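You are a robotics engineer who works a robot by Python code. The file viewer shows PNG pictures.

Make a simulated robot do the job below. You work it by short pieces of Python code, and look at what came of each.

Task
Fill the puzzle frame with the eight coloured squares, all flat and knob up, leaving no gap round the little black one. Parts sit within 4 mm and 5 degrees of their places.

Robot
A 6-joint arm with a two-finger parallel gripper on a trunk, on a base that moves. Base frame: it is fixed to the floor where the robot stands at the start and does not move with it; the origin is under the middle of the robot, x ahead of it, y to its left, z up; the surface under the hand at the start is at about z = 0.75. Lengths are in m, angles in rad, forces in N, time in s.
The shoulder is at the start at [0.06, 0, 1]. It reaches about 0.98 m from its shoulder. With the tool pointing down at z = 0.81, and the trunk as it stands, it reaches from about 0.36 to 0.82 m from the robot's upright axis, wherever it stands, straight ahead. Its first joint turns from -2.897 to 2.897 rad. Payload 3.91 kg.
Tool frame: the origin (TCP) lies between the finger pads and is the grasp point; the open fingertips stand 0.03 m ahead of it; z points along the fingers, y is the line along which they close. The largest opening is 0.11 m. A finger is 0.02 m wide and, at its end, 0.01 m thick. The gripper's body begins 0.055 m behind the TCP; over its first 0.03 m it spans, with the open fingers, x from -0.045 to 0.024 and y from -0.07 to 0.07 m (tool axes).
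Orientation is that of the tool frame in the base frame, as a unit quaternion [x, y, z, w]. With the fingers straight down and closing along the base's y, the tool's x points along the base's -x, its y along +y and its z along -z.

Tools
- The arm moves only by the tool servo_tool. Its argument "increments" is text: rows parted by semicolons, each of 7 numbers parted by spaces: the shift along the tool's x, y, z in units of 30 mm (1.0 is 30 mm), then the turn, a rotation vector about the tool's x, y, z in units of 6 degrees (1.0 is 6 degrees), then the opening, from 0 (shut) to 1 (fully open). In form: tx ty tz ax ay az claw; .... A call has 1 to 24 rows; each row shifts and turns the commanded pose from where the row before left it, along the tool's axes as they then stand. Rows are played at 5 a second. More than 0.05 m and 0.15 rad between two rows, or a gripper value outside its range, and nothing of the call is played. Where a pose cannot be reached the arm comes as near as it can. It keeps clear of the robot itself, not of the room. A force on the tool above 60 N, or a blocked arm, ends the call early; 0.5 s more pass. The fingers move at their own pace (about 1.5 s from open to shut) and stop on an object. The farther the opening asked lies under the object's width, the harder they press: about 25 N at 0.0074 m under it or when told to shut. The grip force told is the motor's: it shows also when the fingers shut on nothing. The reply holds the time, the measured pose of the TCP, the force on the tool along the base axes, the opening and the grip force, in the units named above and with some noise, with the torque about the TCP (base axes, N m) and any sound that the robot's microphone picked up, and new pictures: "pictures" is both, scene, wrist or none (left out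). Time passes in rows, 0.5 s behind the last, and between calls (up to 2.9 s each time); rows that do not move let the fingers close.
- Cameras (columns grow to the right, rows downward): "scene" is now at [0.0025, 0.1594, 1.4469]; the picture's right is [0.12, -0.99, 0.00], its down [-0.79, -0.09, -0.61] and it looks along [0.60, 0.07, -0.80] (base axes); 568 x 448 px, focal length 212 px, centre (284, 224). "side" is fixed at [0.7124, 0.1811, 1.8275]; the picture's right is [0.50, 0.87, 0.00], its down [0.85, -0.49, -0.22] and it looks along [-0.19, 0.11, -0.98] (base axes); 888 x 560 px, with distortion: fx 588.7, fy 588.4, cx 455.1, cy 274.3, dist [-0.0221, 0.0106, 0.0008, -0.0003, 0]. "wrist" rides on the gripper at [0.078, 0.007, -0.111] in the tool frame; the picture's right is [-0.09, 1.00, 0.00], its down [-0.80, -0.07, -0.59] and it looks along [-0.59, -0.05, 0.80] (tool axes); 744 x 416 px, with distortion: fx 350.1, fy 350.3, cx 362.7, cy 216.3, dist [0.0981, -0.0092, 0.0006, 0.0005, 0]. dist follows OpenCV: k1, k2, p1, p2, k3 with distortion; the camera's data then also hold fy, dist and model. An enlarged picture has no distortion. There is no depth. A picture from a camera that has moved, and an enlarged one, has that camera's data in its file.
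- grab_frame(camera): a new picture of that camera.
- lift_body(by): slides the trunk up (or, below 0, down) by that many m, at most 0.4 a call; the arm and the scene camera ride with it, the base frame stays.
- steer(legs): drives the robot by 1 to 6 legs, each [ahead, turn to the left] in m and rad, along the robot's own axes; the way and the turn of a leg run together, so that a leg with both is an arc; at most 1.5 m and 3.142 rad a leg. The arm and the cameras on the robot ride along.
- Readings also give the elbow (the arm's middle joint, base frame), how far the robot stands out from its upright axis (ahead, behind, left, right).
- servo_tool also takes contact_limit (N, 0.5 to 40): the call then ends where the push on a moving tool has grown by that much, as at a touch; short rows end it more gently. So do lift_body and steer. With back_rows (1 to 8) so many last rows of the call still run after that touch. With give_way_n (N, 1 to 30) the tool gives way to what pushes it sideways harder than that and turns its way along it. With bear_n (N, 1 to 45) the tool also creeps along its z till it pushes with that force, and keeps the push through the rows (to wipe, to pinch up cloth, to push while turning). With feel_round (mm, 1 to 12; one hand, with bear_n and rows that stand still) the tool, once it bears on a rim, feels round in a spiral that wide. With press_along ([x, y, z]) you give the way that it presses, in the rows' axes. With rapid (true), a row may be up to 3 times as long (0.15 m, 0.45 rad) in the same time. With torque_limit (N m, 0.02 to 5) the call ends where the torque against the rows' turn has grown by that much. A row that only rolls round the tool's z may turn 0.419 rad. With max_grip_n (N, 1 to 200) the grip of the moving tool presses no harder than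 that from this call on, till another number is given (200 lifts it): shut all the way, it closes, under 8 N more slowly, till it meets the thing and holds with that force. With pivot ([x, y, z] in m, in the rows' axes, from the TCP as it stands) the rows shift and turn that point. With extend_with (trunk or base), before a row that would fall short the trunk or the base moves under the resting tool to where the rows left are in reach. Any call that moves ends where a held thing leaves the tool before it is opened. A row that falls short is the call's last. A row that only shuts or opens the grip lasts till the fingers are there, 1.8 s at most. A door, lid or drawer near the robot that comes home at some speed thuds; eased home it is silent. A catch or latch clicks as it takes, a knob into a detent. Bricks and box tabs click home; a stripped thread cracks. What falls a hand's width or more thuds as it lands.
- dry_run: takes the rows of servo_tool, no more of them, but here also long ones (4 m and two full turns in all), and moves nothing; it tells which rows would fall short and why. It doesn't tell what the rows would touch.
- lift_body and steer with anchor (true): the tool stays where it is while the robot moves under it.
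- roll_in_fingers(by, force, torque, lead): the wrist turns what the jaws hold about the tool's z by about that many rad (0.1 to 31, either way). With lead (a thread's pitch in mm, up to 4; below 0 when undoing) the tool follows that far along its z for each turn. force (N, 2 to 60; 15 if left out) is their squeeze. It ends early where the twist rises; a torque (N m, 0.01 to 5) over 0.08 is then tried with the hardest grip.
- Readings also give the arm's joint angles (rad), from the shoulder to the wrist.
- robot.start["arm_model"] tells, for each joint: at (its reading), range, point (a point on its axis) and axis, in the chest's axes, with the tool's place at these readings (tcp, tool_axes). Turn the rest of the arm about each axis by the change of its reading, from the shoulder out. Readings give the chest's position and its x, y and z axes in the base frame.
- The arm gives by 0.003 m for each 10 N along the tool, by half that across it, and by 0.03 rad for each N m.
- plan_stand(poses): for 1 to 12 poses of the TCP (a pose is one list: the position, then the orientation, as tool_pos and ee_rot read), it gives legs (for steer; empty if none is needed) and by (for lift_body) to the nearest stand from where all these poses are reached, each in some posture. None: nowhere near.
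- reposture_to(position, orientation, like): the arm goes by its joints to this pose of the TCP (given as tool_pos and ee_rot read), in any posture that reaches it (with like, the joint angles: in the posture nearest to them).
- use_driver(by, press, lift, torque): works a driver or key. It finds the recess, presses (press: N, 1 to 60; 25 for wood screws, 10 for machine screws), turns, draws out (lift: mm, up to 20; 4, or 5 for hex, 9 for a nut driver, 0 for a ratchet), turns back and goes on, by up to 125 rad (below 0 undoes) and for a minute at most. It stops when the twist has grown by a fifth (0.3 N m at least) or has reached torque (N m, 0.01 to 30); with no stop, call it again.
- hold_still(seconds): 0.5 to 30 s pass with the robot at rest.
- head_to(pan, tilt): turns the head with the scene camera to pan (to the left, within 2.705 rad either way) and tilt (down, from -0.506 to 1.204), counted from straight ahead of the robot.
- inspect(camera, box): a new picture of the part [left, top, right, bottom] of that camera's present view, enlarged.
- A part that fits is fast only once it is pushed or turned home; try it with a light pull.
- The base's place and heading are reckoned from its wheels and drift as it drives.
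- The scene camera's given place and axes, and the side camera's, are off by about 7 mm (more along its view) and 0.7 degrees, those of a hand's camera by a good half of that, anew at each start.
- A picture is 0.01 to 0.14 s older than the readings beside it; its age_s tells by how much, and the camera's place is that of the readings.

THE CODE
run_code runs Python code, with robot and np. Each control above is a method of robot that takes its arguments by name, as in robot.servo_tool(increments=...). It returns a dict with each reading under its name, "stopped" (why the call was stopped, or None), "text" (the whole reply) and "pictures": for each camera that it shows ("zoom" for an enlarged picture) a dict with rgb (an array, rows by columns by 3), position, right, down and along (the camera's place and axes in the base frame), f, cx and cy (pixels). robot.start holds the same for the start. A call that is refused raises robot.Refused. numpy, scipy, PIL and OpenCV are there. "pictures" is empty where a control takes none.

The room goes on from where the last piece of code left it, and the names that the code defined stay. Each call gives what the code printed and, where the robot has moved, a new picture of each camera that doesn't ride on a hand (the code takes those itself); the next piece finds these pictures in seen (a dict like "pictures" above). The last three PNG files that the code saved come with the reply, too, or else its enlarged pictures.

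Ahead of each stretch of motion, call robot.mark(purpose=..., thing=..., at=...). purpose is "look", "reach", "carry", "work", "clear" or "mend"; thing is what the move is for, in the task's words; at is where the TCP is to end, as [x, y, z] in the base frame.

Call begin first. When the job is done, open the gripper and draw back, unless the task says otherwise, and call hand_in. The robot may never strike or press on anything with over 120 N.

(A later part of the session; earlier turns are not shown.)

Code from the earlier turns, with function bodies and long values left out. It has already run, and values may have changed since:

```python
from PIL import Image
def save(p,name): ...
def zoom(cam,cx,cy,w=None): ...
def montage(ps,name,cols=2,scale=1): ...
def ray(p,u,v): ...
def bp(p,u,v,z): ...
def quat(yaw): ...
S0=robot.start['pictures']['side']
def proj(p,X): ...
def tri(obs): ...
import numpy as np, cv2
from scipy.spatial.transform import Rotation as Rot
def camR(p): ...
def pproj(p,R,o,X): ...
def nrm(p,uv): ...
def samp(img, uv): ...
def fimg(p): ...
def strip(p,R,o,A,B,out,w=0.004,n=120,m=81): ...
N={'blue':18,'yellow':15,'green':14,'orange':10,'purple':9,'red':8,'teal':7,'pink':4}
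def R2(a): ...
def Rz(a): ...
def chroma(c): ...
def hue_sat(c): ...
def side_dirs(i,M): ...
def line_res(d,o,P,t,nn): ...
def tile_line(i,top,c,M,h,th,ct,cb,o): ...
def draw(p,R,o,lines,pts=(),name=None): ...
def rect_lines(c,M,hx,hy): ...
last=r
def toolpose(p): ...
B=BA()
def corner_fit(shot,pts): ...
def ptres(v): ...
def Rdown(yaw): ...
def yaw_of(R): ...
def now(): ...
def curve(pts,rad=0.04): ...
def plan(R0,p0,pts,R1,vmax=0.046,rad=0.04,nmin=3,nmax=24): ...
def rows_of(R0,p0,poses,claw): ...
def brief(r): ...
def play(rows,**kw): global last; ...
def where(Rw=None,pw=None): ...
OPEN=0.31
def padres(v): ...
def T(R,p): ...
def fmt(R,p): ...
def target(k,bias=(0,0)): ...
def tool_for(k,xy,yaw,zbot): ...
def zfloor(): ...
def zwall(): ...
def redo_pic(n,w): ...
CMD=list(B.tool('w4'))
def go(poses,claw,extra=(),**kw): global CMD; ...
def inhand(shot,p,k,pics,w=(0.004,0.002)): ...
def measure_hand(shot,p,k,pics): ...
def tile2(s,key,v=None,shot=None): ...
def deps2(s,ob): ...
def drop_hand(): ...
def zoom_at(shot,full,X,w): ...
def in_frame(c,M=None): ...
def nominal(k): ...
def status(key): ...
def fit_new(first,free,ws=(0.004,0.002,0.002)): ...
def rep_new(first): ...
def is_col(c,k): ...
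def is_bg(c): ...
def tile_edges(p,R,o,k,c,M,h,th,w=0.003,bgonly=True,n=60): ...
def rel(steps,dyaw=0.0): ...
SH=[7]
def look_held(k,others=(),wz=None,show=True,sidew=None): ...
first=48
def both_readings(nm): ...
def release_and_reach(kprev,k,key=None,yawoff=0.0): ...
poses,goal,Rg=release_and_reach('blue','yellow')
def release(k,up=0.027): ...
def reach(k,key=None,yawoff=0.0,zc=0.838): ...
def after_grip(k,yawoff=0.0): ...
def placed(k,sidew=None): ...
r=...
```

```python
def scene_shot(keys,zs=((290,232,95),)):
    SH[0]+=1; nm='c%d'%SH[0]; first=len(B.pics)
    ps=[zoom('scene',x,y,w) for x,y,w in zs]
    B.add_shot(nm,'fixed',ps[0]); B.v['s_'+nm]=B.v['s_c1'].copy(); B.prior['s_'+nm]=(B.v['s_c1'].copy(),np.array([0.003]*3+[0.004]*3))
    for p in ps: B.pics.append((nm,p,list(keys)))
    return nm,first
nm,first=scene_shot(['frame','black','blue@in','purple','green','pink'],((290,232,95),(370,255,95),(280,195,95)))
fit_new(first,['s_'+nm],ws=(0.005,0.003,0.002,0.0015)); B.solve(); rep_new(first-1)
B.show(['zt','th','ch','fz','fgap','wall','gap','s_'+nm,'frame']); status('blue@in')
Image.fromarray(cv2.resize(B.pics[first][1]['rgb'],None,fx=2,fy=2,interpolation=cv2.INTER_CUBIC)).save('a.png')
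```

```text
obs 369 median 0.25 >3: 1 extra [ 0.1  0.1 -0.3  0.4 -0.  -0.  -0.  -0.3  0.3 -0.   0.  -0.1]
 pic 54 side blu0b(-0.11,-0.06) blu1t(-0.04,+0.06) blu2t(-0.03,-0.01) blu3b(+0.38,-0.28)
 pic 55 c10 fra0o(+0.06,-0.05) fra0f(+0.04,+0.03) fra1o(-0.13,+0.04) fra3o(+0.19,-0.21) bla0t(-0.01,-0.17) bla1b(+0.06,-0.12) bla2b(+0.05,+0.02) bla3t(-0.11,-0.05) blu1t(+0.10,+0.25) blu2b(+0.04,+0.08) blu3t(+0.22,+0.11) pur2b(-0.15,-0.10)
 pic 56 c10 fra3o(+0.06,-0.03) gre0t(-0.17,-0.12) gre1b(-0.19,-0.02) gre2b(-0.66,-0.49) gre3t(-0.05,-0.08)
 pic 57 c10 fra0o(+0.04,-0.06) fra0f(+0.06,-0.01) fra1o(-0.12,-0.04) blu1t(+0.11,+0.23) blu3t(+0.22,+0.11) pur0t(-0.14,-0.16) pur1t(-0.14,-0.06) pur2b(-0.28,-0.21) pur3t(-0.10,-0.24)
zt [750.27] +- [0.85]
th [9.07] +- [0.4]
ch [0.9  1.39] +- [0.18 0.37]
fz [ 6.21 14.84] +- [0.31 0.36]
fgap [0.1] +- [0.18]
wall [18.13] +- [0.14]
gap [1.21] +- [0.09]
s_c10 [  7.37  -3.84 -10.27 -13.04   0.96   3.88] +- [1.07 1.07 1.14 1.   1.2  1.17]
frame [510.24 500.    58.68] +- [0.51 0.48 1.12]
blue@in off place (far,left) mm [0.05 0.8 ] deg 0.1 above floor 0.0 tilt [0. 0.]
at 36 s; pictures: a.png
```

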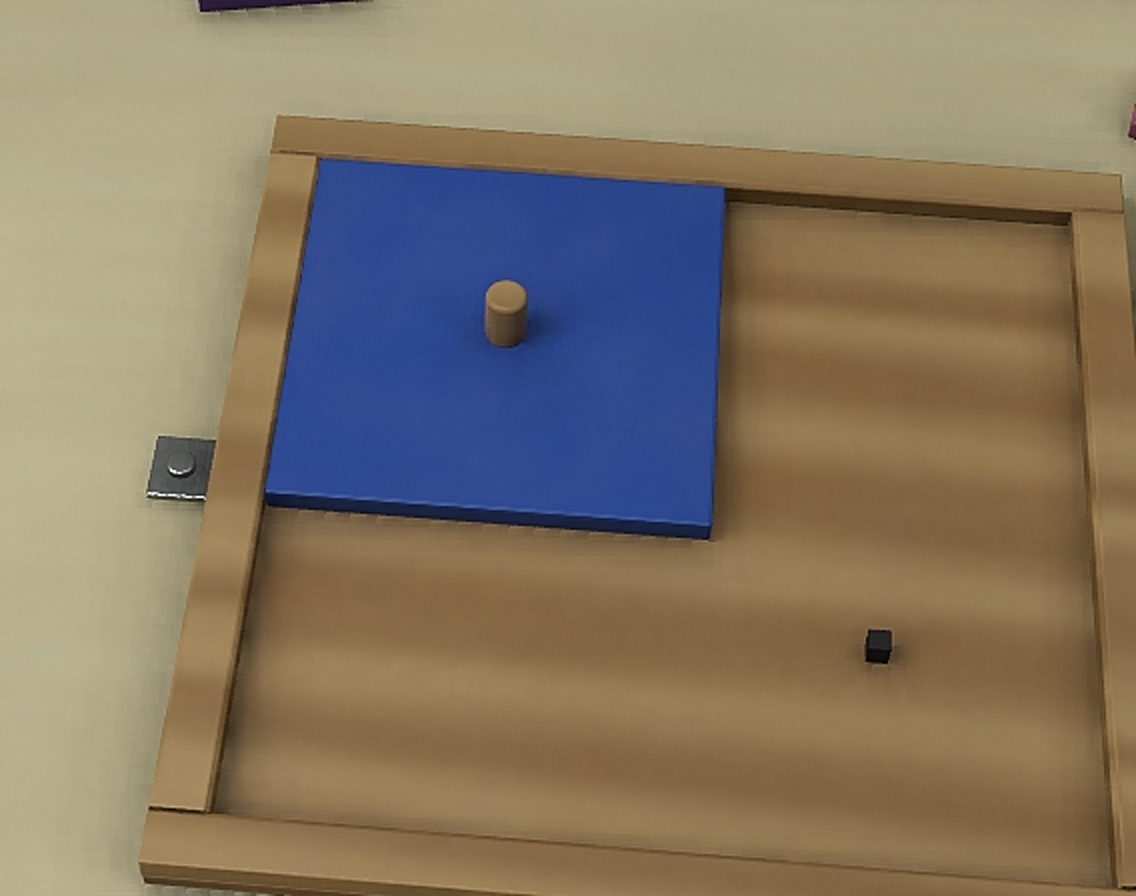

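```python
def reach(k,key=None,yawoff=0.0,zc=0.838):
    q=B.v[key or k]; goal=np.array([q[0],q[1],B.v['zt'][0]+B.v['th'][0]+0.031]); Rg=Rdown(q[2]+yawoff); p0=CMD[1].copy()
    d=q[:2]-p0[:2]; d=d/np.linalg.norm(d)
    mid=plan(CMD[0],p0,[[p0[0]+0.03*d[0],p0[1]+0.03*d[1],zc],[q[0],q[1],zc],[q[0],q[1],0.813]],Rg,rad=0.03,vmax=0.045)
    poses=mid[:-1]+[(Rg,np.array([q[0],q[1],z])) for z in (0.809,0.799,0.793,goal[2])]
    t=robot.dry_run(increments='; '.join(rows_of(*CMD,poses,OPEN)))['text']
    if t!='every row is in reach': print(t); return None
    robot.mark(purpose='reach',thing=k+' square',at=[float(x) for x in goal])
    return go(poses,OPEN,['0 0 0 0 0 0 0'])
def carry(k,bias,zc=0.835,hover=0.004,vmax=0.03):
    xy,ya=target(k,bias); Rg,goal=tool_for(k,xy,ya,zwall()+hover); p0=CMD[1].copy()
    up=[(CMD[0],p0+[0,0,z]) for z in (0.002,0.007)]
    poses=up+plan(CMD[0],up[-1][1],[[p0[0],p0[1],zc],[goal[0],goal[1],zc],goal],Rg,rad=0.025,vmax=vmax,nmax=22)
    t=robot.dry_run(increments='; '.join(rows_of(*CMD,poses,0)))['text']
    if t!='every row is in reach': print(t); return None
    robot.mark(purpose='carry',thing=k+' square',at=[float(goal[0]),float(goal[1]),float(goal[2]-hover-0.009)])
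    return go(poses,0)
def look_held(k,others=(),wz=None,show=True,sidew=None):
    SH[0]+=1; nm='w%d'%SH[0]; Rt,pt,p=now(); key=k+'@hand'
    drop_hand(); B.cur=nm; B.add_shot(nm,'wrist',p,sig=[0.001]*3+[0.002]*3); both_readings(nm); first=len(B.pics)
    keys=['frame','black',key]+list(others)
    for x,y,w in wz or [(186,104,372),(558,104,372),(170,230,340),(574,215,340),(365,150,max(200,min(560,N[k]*33)))]: B.pics.append((nm,zoom('wrist',x,y,w),list(keys)))
    c=B.tile(key)[0]
    B.pics.append(('side',zoom_at('side',S0,c,sidew or max(148,N[k]*10)),[key]))
    fit_new(first,['s_'+nm,key],ws=(0.004,0.002,0.0012)); rep_new(first)
    B.show(['s_'+nm,key]); print(fmt(*B.tool(nm)),'| cmd',fmt(*CMD))
    if show: montage([B.overlay(n) for n in range(first,len(B.pics))],'a.png')
    return status(key)
r=carry('yellow',(-0.001,0.0006))
if r['stopped'] is None: e,a,hz=look_held('yellow',['blue@in','pink'])
```

```text
{'stopped': None, 'clock': 39.6, 'tool_pos': [0.5819, 0.4326, 0.8089], 'ft_force': [-0.1, 0.1, -1.2], 'torque': [0.01, -0.03, 0.02], 'finger_gap': 0.0127, 'gripper_force': 25.0} ["joints allow a turn about the tool's z of: [2.793, -3.142]"]
 pic 58 w11 fra3o(+0.01,-0.00) yel2b(+0.38,+0.26) yel3t(+0.02,-0.04)
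 pic 59 w11 yel1t(-0.05,+0.03) yel2b(+0.30,+0.37)
 pic 60 w11 fra3o(-0.01,-0.01) yel0t(+0.00,+0.10) yel3t(+0.03,-0.07)
 pic 61 w11 fra0o(-0.01,-0.07) yel0t(+0.05,+0.04) yel1t(-0.11,-0.00) blu0t(+0.05,+0.07)
 pic 62 w11 fra0o(-0.12,-0.01) fra3o(+0.03,-0.05) yel0t(-0.01,+0.00) yel1t(-0.12,+0.07) yel2b(+0.39,+0.26) yel3t(+0.01,-0.12) blu0t(+0.06,+0.00)
 pic 63 side yel1t(+0.02,+0.10) yel2t(-0.06,+0.05) yel3b(+0.44,+0.77)
s_w11 [-0.28  0.82  1.03 -0.28 -1.38 -1.42] +- [0.16 0.11 0.14 1.03 1.31 0.87]
yellow@hand [-0.12  0.08 30.85  0.86  1.68 -0.39] +- [0.14 0.06 0.1  1.89 1.94 0.89]
[581.41 432.62 809.54] yaw 3.22 tilt [ 1.6 -0.3] | cmd [580.98 432.61 809.22] yaw 3.49 tilt [2.9 1.9]
yellow@hand off place (far,left) mm [-0.69  0.58] deg -0.16 above floor 13.15 tilt [ 0.2 -0.5]
at 40 s; pictures: scene, side, a.png
```

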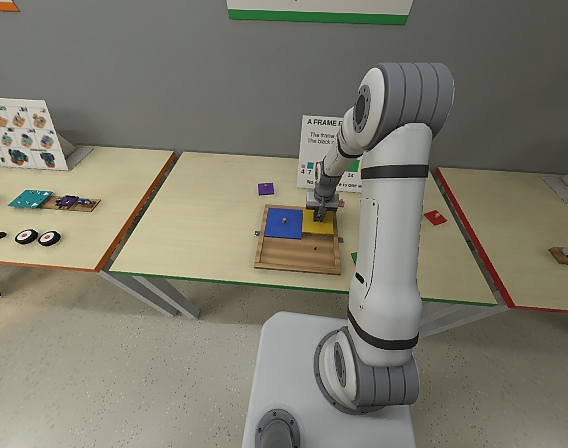

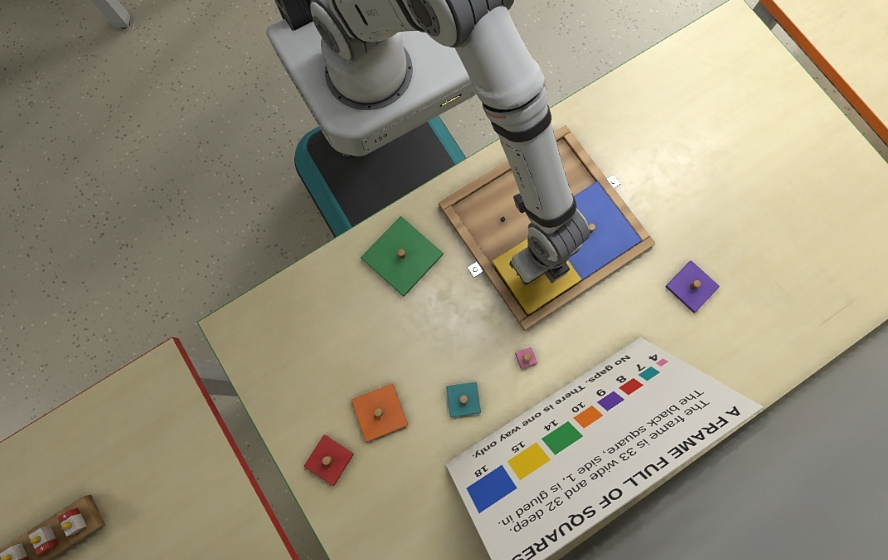

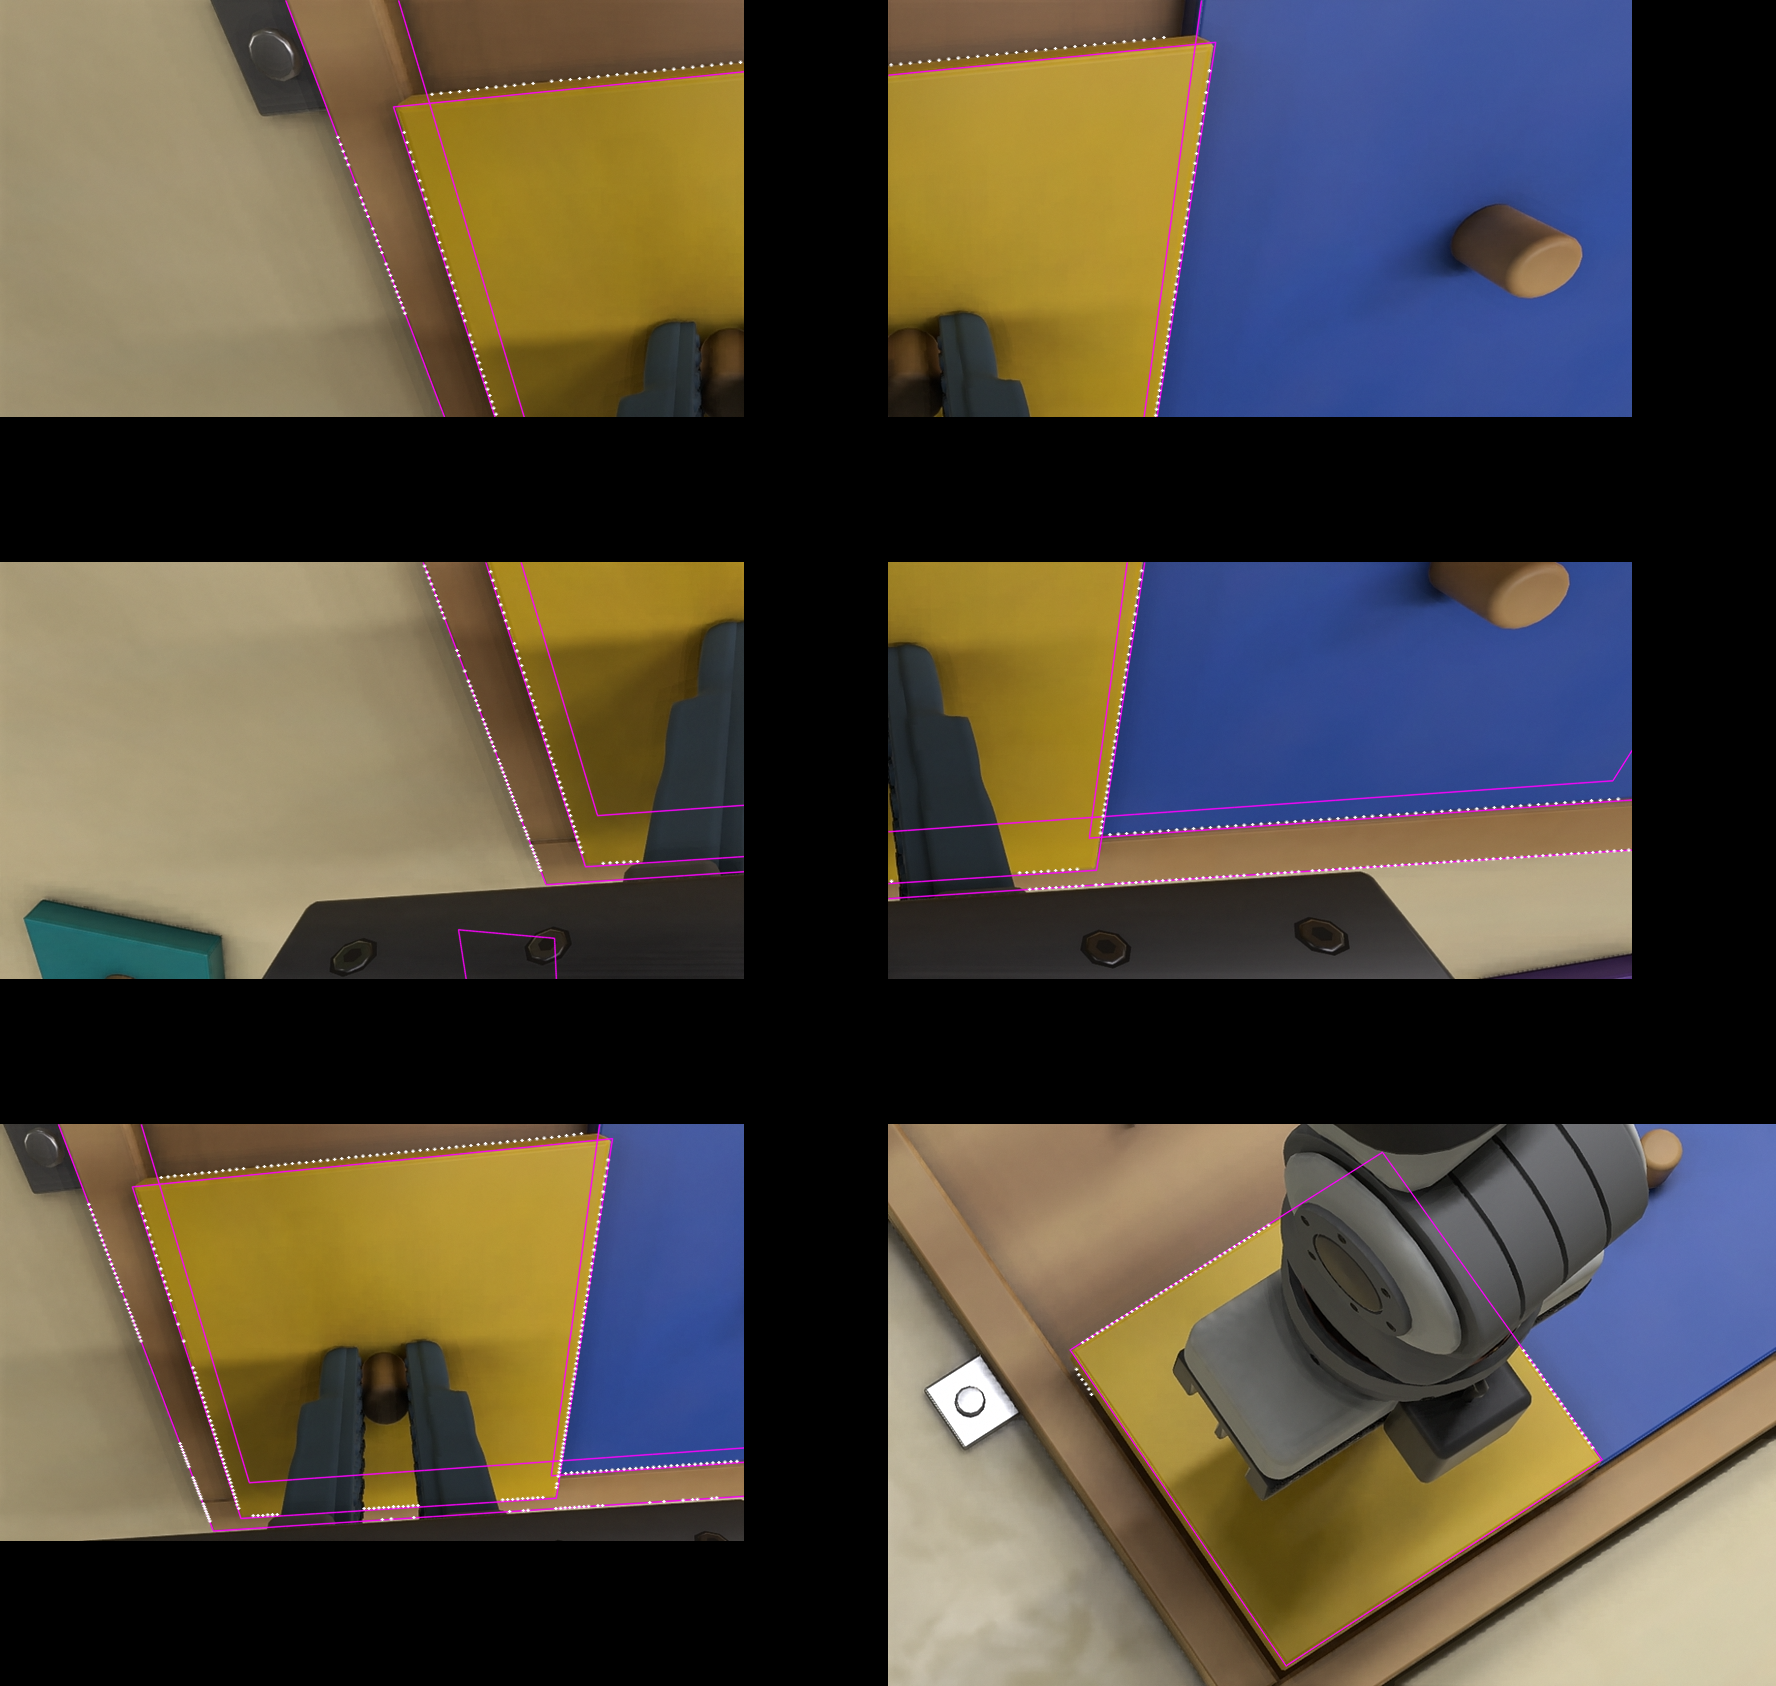

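```python
def lower(k,e,a,hz,entry,final,limit=6):
    d1=np.array(entry)-e; d2=np.array(final)-e
    steps=[(*d1,-0.003),(*d1,-0.0075),(*d1,-(hz-0.0018)),(*d2,-(hz-0.0006)),(*d2,-(hz+0.0002))]
    poses=rel(steps,-a)
    robot.mark(purpose='carry',thing=k+' square',at=[float(x) for x in poses[-1][1]])
    return go(poses,0,contact_limit=limit)
r=lower('yellow',e,a,hz,(-0.0008,0.0006),(0.0003,0.0001))
e,a,hz=look_held('yellow',['blue@in','teal'],show=False)
montage([B.pics[-2][1],B.pics[-1][1]],'a.png')
```

```text
{'stopped': None, 'clock': 41.0, 'tool_pos': [0.5821, 0.4316, 0.7964], 'ft_force': [0.7, 0.9, 1.8], 'torque': [-0.02, 0.05, 0.01], 'finger_gap': 0.0127, 'gripper_force': 24.8} ["joints allow a turn about the tool's z of: [2.793, -3.142]"]
 pic 64 w12 fra3o(+0.03,+0.06) yel2b(-0.61,-0.75) yel3t(-0.05,+0.06)
 pic 65 w12 yel1t(+0.06,-0.03) yel2b(-0.60,-0.62) blu3b(-0.21,-0.43)
 pic 66 w12 fra3o(+0.04,+0.09) yel0t(-0.02,-0.07) yel3t(-0.01,+0.13) tea1b(+0.18,+0.20) tea2b(+0.37,+0.43)
 pic 67 w12 fra0o(-0.14,-0.17) yel0t(-0.00,-0.08) yel1t(+0.06,+0.01) blu0t(+0.06,+0.04)
 pic 68 w12 fra3o(+0.05,+0.06) yel0t(-0.05,-0.09) yel1t(+0.10,-0.01) yel2b(-0.56,-0.75) yel3t(-0.05,+0.25) blu0t(+0.04,+0.01) blu3b(-0.31,-0.52)
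 pic 69 side yel2t(+0.09,-0.05) yel3b(-0.46,-0.20)
s_w12 [ 1.   -0.54 -0.41 -0.59 -1.92  0.07] +- [0.17 0.11 0.14 0.83 1.23 0.8 ]
yellow@hand [ 1.02  0.26 29.37 -2.83  2.45 -4.27] +- [0.14 0.06 0.1  1.93 2.02 0.96]
[583.23 431.75 795.66] yaw 3.64 tilt [10.4  0.5] | cmd [582.   432.19 795.88] yaw 3.65 tilt [2.9 1.9]
yellow@hand off place (far,left) mm [ 0.19 -0.22] deg 0.04 above floor 0.74 tilt [-8.1  2.5]
at 41 s; pictures: scene, side, a.png
```

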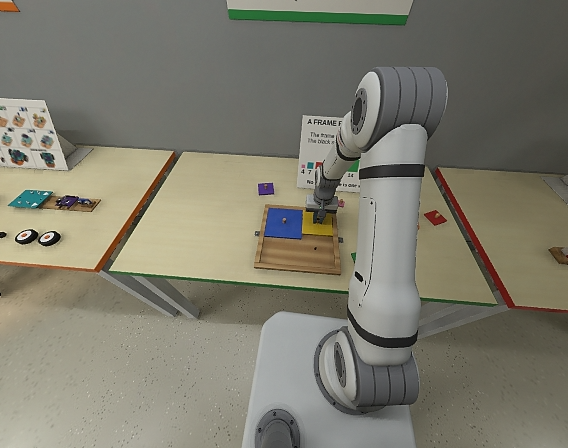

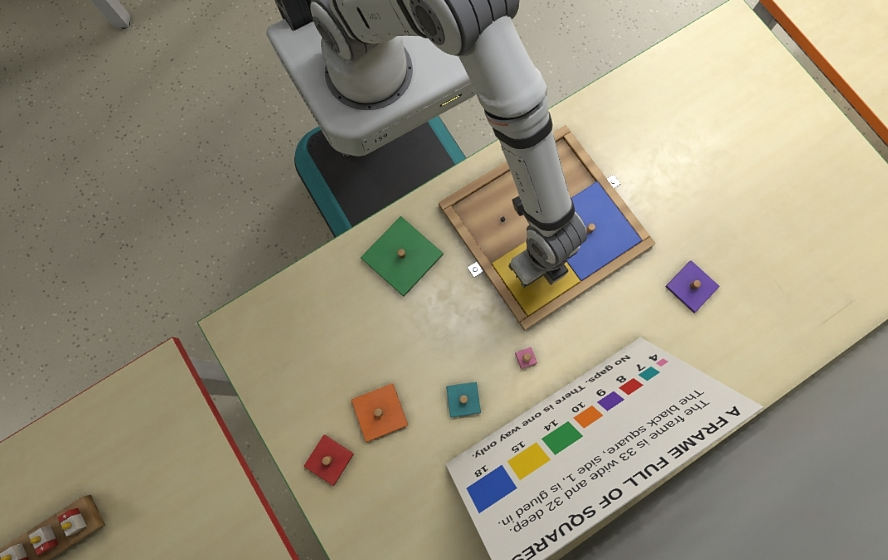

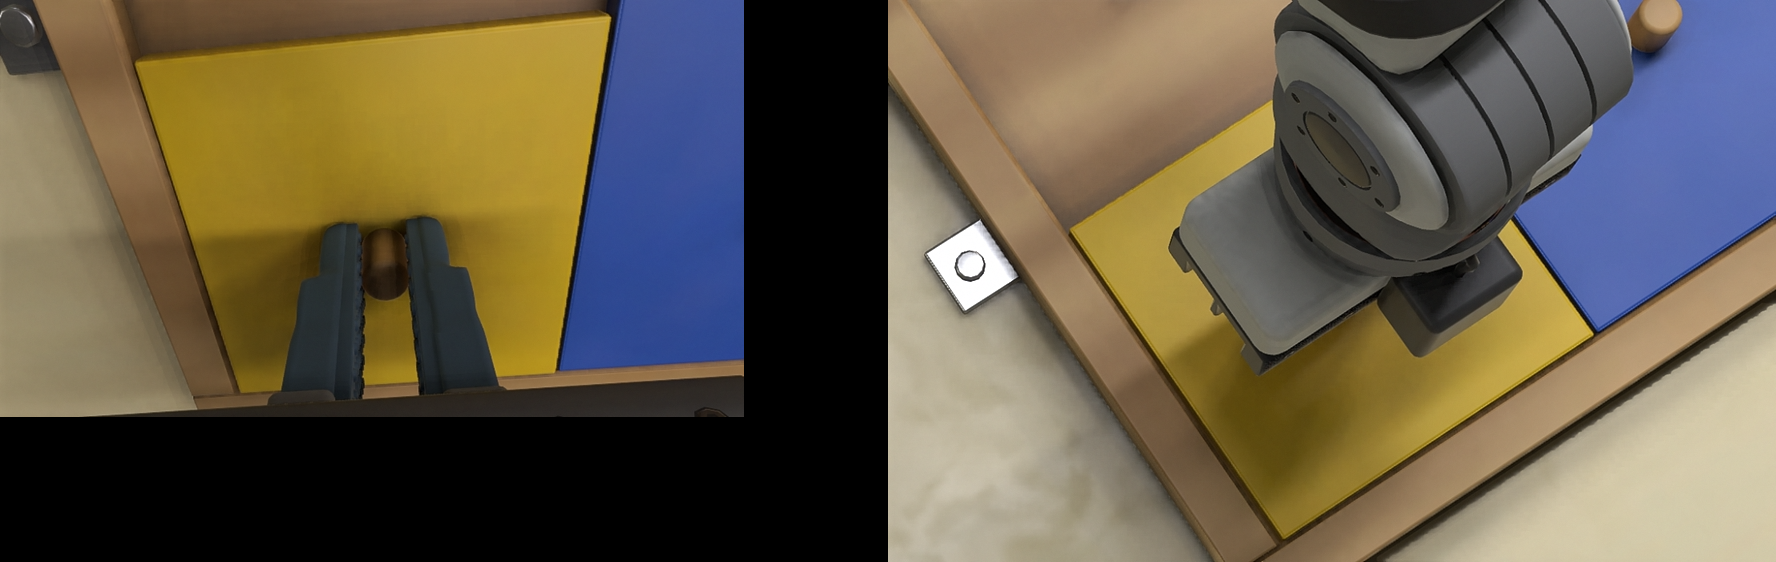

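```python
def forget(nm):
    B.obs=[ob for ob in B.obs if ob['shot']!=nm]
forget('w12'); forget('w8')
r=release('yellow')
if r['stopped'] is None: r=reach('green')
montage([after_grip('green'),placed('yellow')],'a.png')
```

```text
{'stopped': None, 'clock': 42.6, 'tool_pos': [0.5819, 0.4322, 0.8246], 'ft_force': [0.5, 0.1, -0.8], 'torque': [0.03, 0.01, 0.02], 'finger_gap': 0.0338, 'gripper_force': 0.0} ["joints allow a turn about the tool's z of: [2.793, -3.142]"]
{'stopped': None, 'clock': 46.3, 'tool_pos': [0.4286, 0.2336, 0.7893], 'ft_force': [0.1, 0.3, -1.0], 'torque': [-0.02, 0.05, 0.0], 'finger_gap': 0.0129, 'gripper_force': 24.6} ["joints allow a turn about the tool's z of: [3.665, -2.269]"]
 pic 70 w13 gre0t(-0.07,-0.01) gre1t(-0.01,+0.07) gre2b(+0.10,-0.56) gre3t(+0.04,+0.02)
green@hand [ 3.100e-01  1.000e-02  3.096e+01  1.270e+00  7.430e+00 -2.380e+00] +- [0.21 0.1  0.2  3.1  2.99 1.49]
[428.64 233.13 789.81] yaw 18.53 tilt [5.5 2. ] | cmd [428.61 232.27 790.33] yaw 18.32 tilt [0. 0.]
 pic 71 side yel1t(-0.02,+0.03) yel2t(+0.02,-0.02)
yellow@in off place (far,left) mm [0.11 1.18] deg 0.1 above floor 0.0 tilt [0. 0.]
at 46 s; pictures: scene, side, a.png
```

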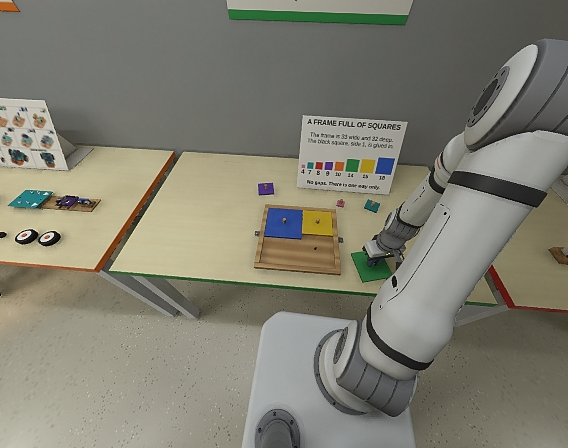

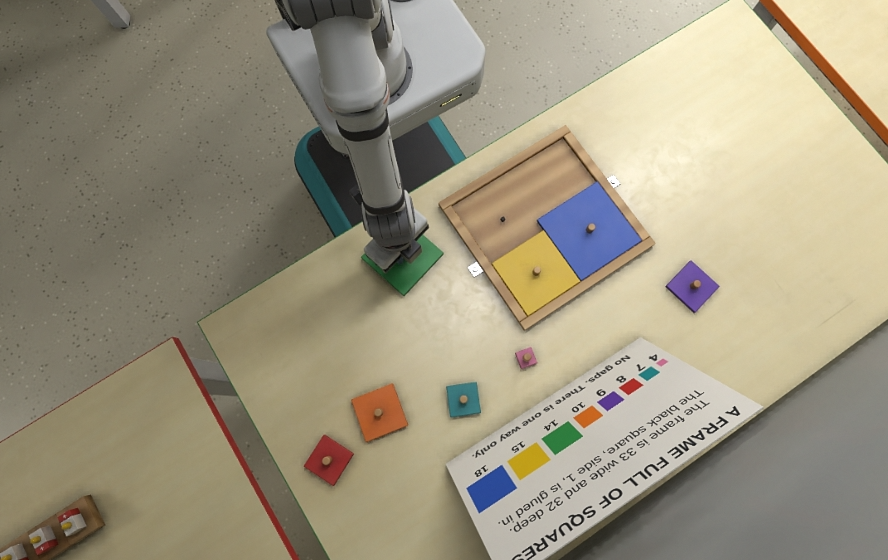

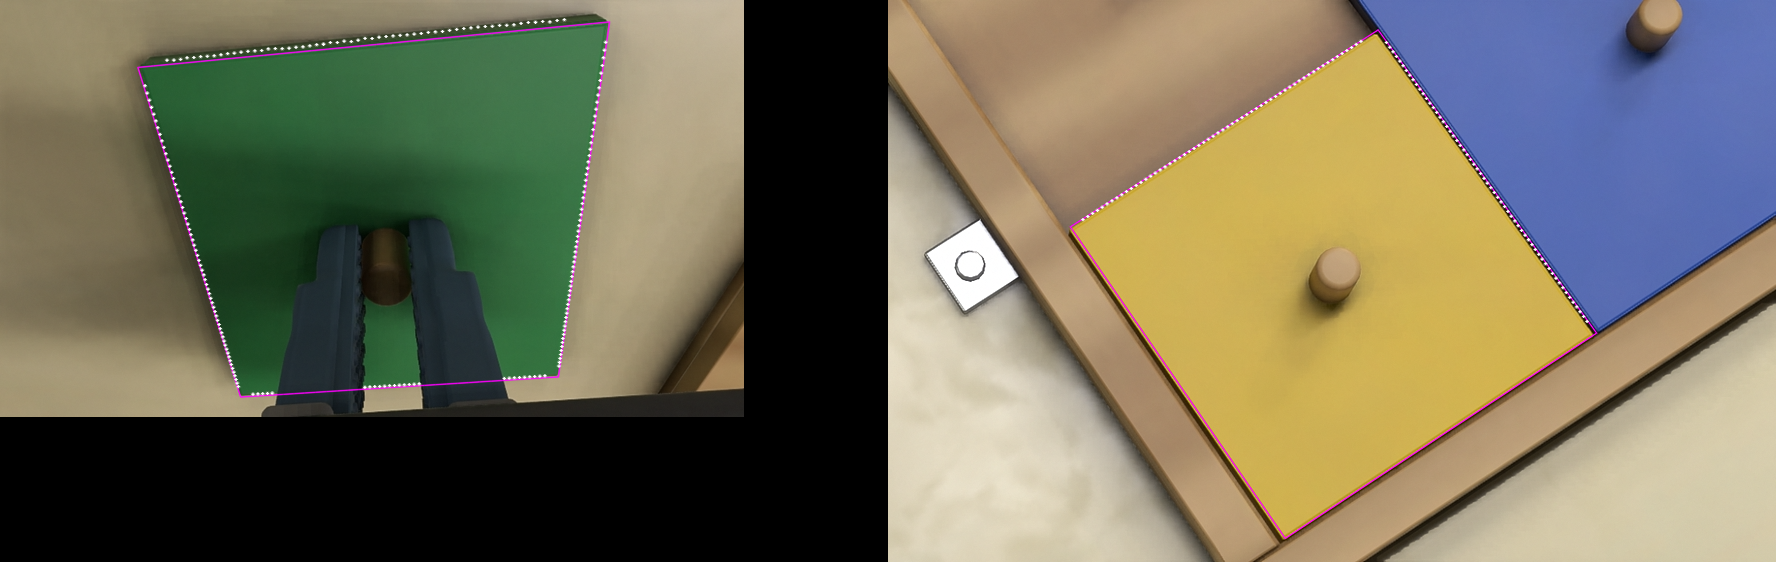

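```python
lib7 = r'''
def top_edges(p,R,o,k,c,M,h,w=0.002,n=60):
    out=[]
    for i in range(4):
        nn,t=side_dirs(i,M); e=c+nn*h-M[:,2]*0.0009
        facing=(o-e)@nn/abs((o-e)@M[:,2]); L=h-max(0.003,0.08*h)
        if ((np.array([e-t*L,e+t*L])-o)@R[:,2]).min()<0.02 or facing>0.6: continue
        ww=max(w,0.0015); S,s,uv,ok=strip(p,R,o,e-t*L-nn*0.001,e+t*L-nn*0.001,nn,w=ww+0.001,n=n,m=81)
        cin=S[:,:6].mean(1); co=S[:,-4:].mean(1); ho=hue_sat(co)
        robotish=((ho[:,1]<0.18)&(ho[:,2]>0.15)&(ho[:,2]<0.62))|((ho[:,0]>190)&(ho[:,0]<212)&(ho[:,1]<0.55)&(ho[:,2]>0.15))
        good=ok&is_col(cin,k)&~robotish; pts=[]
        for j in np.where(good)[0]:
            D=np.linalg.norm(S[j]-cin[j],axis=1); ref=min(D.max(),0.85*np.linalg.norm(cin[j]))
            if ref<40: continue
            thr=0.58*ref; m=np.argmax(D>thr)-1
            if m<6: continue
            f=(thr-D[m])/(D[m+1]-D[m]); pts.append(uv[j,m]*(1-f)+uv[j,m+1]*f)
        if len(pts)>=8: out.append((i,np.array(pts),facing))
    return out
if not hasattr(BA,'_detect0'): BA._detect0=BA.detect
def detect2(s,shot,p,keys,w=0.003,pic=None):
    BA._detect0(s,shot,p,[k for k in keys if '@in' not in k],w,pic); R,o=s.cam(shot)
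    for key in keys:
        if '@in' not in key: continue
        c,M,h,th=s.tile(key,None,shot)
        if (c-o)@R[:,2]<0.03: continue
        for i,uv,f in top_edges(p,R,o,key.split('@')[0],c,M,h,w): s.put(shot,p,key,i,'top',uv,0.00015 if f<0 else 0.0003,pic)
BA.detect=detect2
'''
open('lib7.py','w').write(lib7); exec(lib7)
B.obs=[ob for ob in B.obs if '@in' not in ob['key']]
ims=[placed('blue'),placed('yellow')]
montage(ims,'a.png')
```

```text
pic 72 side blu0t(-0.19,-0.17) blu1t(-0.10,-0.11) blu2t(-0.08,-0.06) blu3t(-0.28,-0.31)
blue@in off place (far,left) mm [-0.08  0.48] deg 0.1 above floor 0.0 tilt [0. 0.]
 pic 73 side yel0t(-0.34,-0.34) yel1t(-0.08,-0.02) yel2t(-0.07,-0.13) yel3t(-0.14,-0.16)
yellow@in off place (far,left) mm [0.47 0.39] deg 0.13 above floor 0.0 tilt [0. 0.]
at 46 s; pictures: a.png
```

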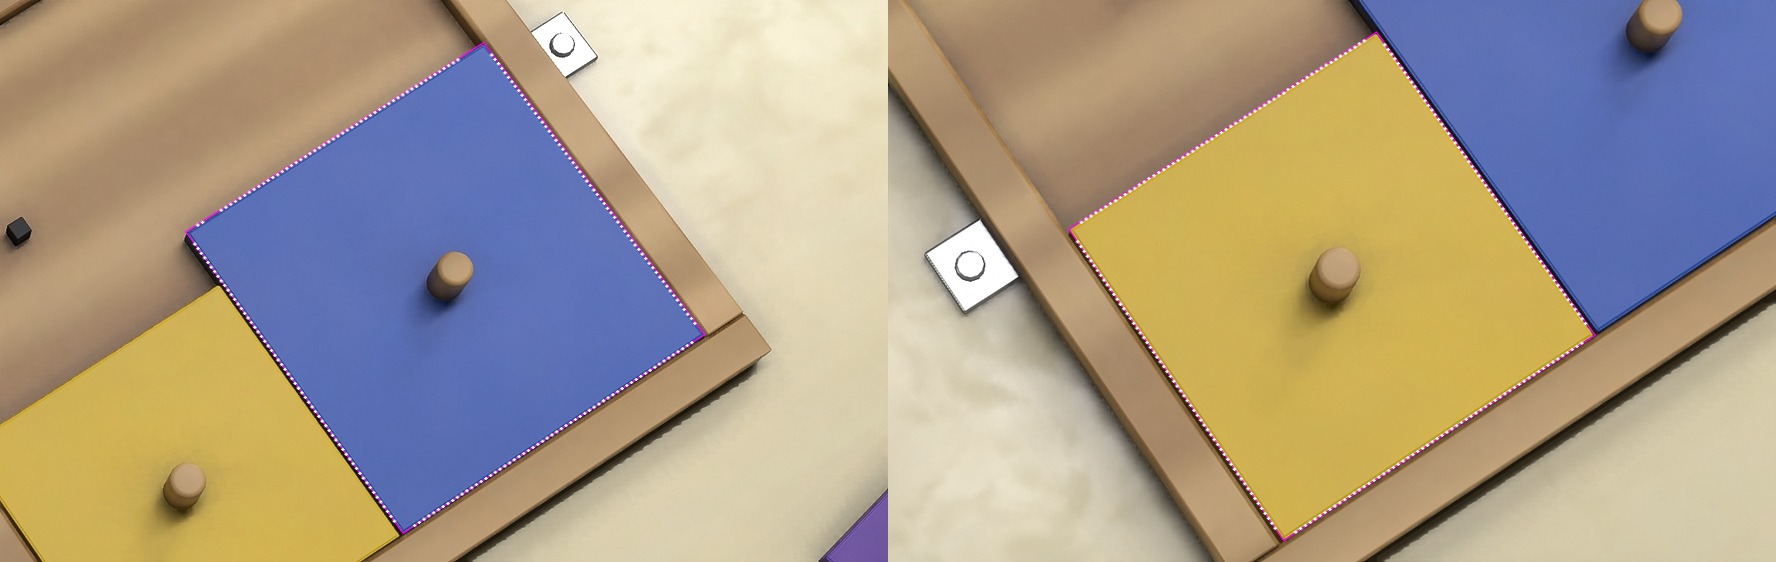

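```python
r=carry('green',(0.00025,-0.001))
if r['stopped'] is None: e,a,hz=look_held('green',['blue@in','yellow@in'])
```

```text
{'stopped': None, 'clock': 50.4, 'tool_pos': [0.4355, 0.5719, 0.8084], 'ft_force': [-0.2, 0.2, -1.4], 'torque': [0.0, 0.01, -0.01], 'finger_gap': 0.0129, 'gripper_force': 25.1} ["joints allow a turn about the tool's z of: [2.443, -3.491]"]
 pic 74 w14 bla1b(-0.02,+0.06) bla2b(+0.01,+0.01) gre2b(+0.12,+0.11) gre3t(+0.02,-0.04)
 pic 75 w14 fra1o(+0.05,+0.05) gre1t(-0.05,-0.01) gre2b(-0.10,+0.17)
 pic 76 w14 fra3o(+0.02,-0.01) fra3f(-0.06,-0.09) bla0t(-0.02,+0.03) bla1b(+0.02,+0.04) bla2b(+0.01,+0.03) bla3t(+0.11,+0.11) gre0t(+0.05,+0.00) gre3t(+0.01,-0.08) blu3t(-0.05,+0.01) yel3t(-0.00,+0.00)
 pic 77 w14 fra1o(+0.06,+0.04) gre0t(+0.04,+0.03) gre1t(-0.10,-0.03)
 pic 78 w14 fra1o(+0.01,+0.03) gre0t(-0.01,+0.01) gre1t(-0.14,-0.02) gre2b(-0.01,+0.10) gre3t(+0.03,-0.12)
 pic 79 side gre0b(+0.63,+0.68) gre1t(+0.17,+0.20) gre2t(+0.07,+0.13) gre3b(+0.07,+0.21)
s_w14 [-0.67 -0.14  0.77  0.31 -1.29  0.16] +- [0.14 0.12 0.13 0.95 1.15 0.78]
green@hand [ 0.68 -0.   30.53  2.34  3.9  -2.82] +- [0.1  0.06 0.1  1.92 1.89 0.9 ]
[434.44 571.11 809.31] yaw 3.63 tilt [6.9 0.4] | cmd [434.35 570.64 809.13] yaw 3.50 tilt [ 7.5 -0.8]
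green@hand off place (far,left) mm [-0.02 -0.51] deg 0.1 above floor 13.23 tilt [-2.9 -2.5]
at 50 s; pictures: scene, side, a.png
```

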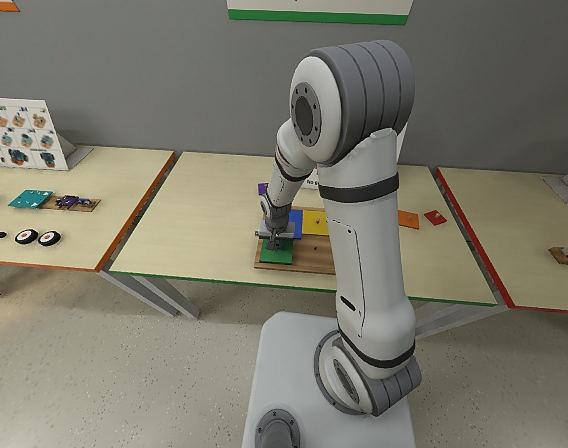

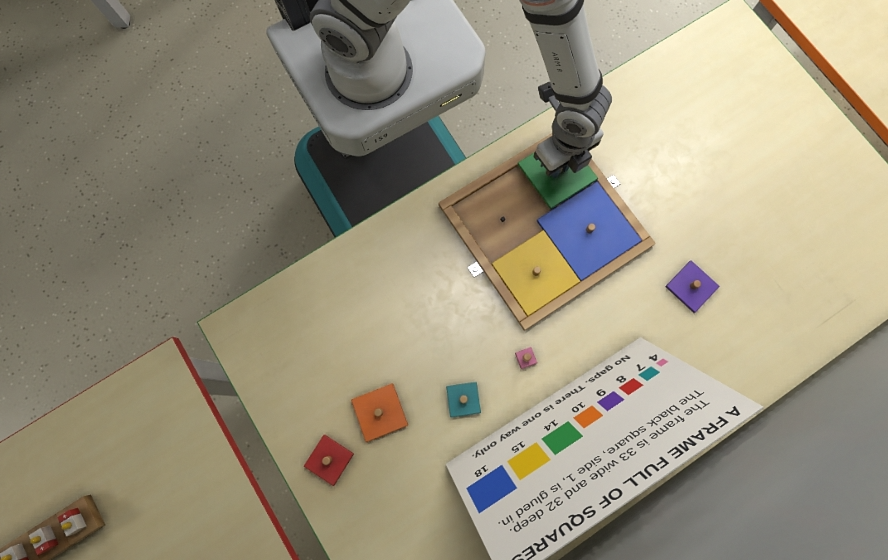

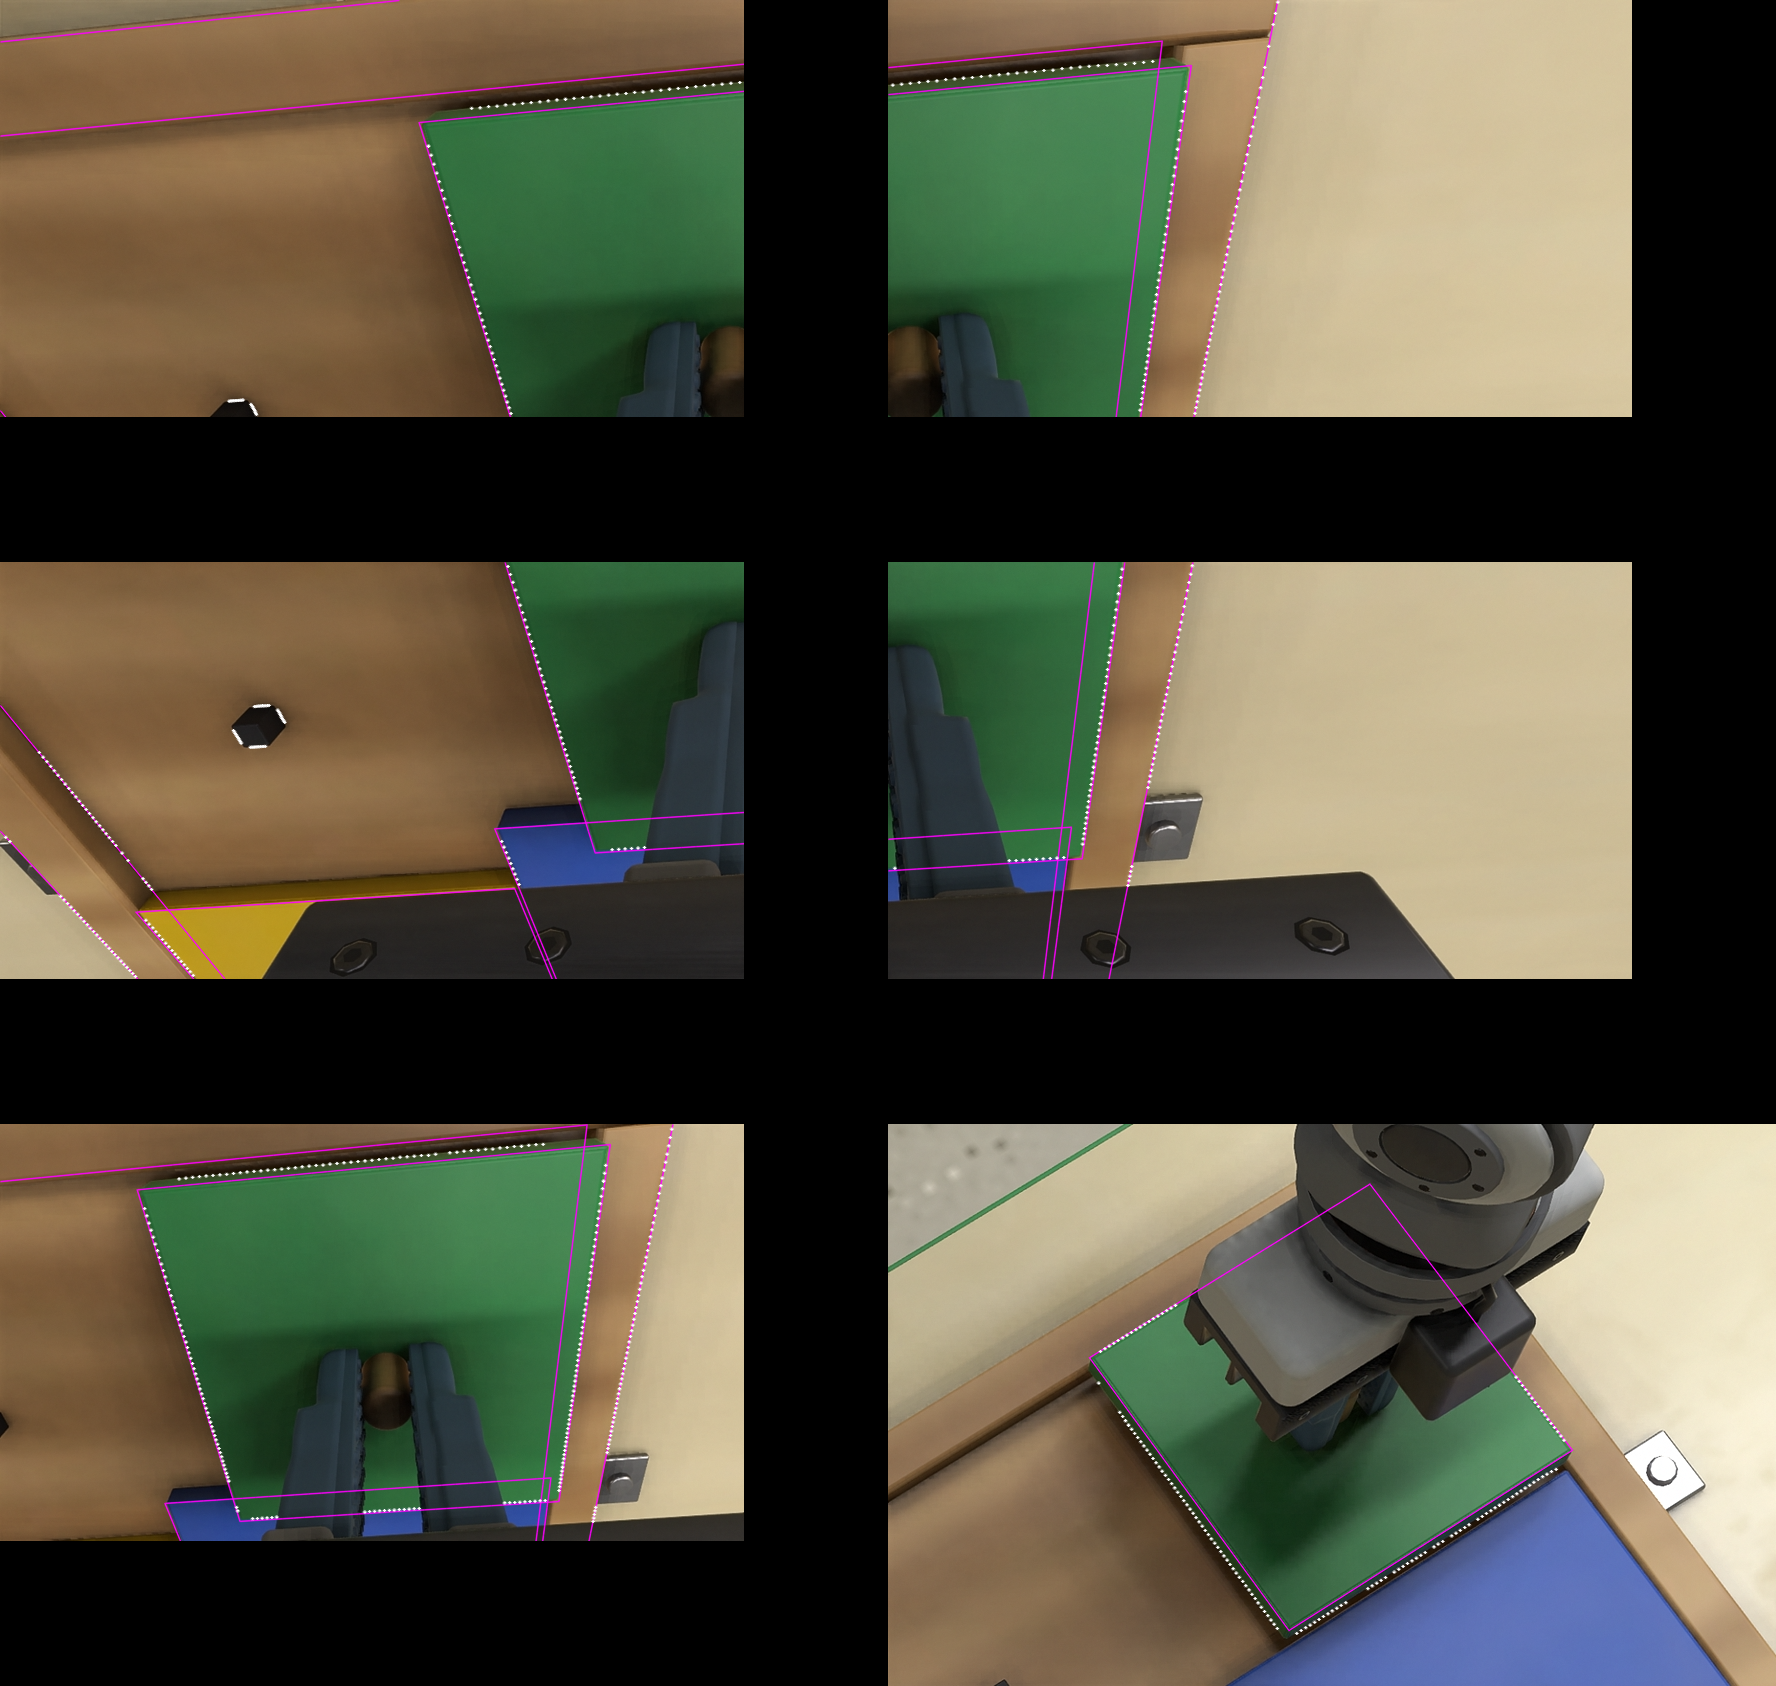

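```python
def peek(k):
    c=B.tile(k+'@hand')[0]
    montage([zoom('wrist',365,150,max(240,min(560,N[k]*36))),zoom_at('side',S0,np.r_[target(k)[0],0.765],max(148,N[k]*10))],'a.png')
r=lower('green',e,a,hz,(0.0002,-0.0007),(0.0,0.0003))
print(fmt(*CMD)); peek('green')
```

```text
{'stopped': None, 'clock': 51.9, 'tool_pos': [0.4355, 0.5719, 0.7947], 'ft_force': [-0.4, 0.2, 0.3], 'torque': [0.03, 0.11, 0.05], 'finger_gap': 0.0129, 'gripper_force': 24.9} ["joints allow a turn about the tool's z of: [2.443, -3.491]"]
[434.32 571.46 795.7 ] yaw 3.40 tilt [ 7.5 -0.8]
at 52 s; pictures: scene, side, a.png
```

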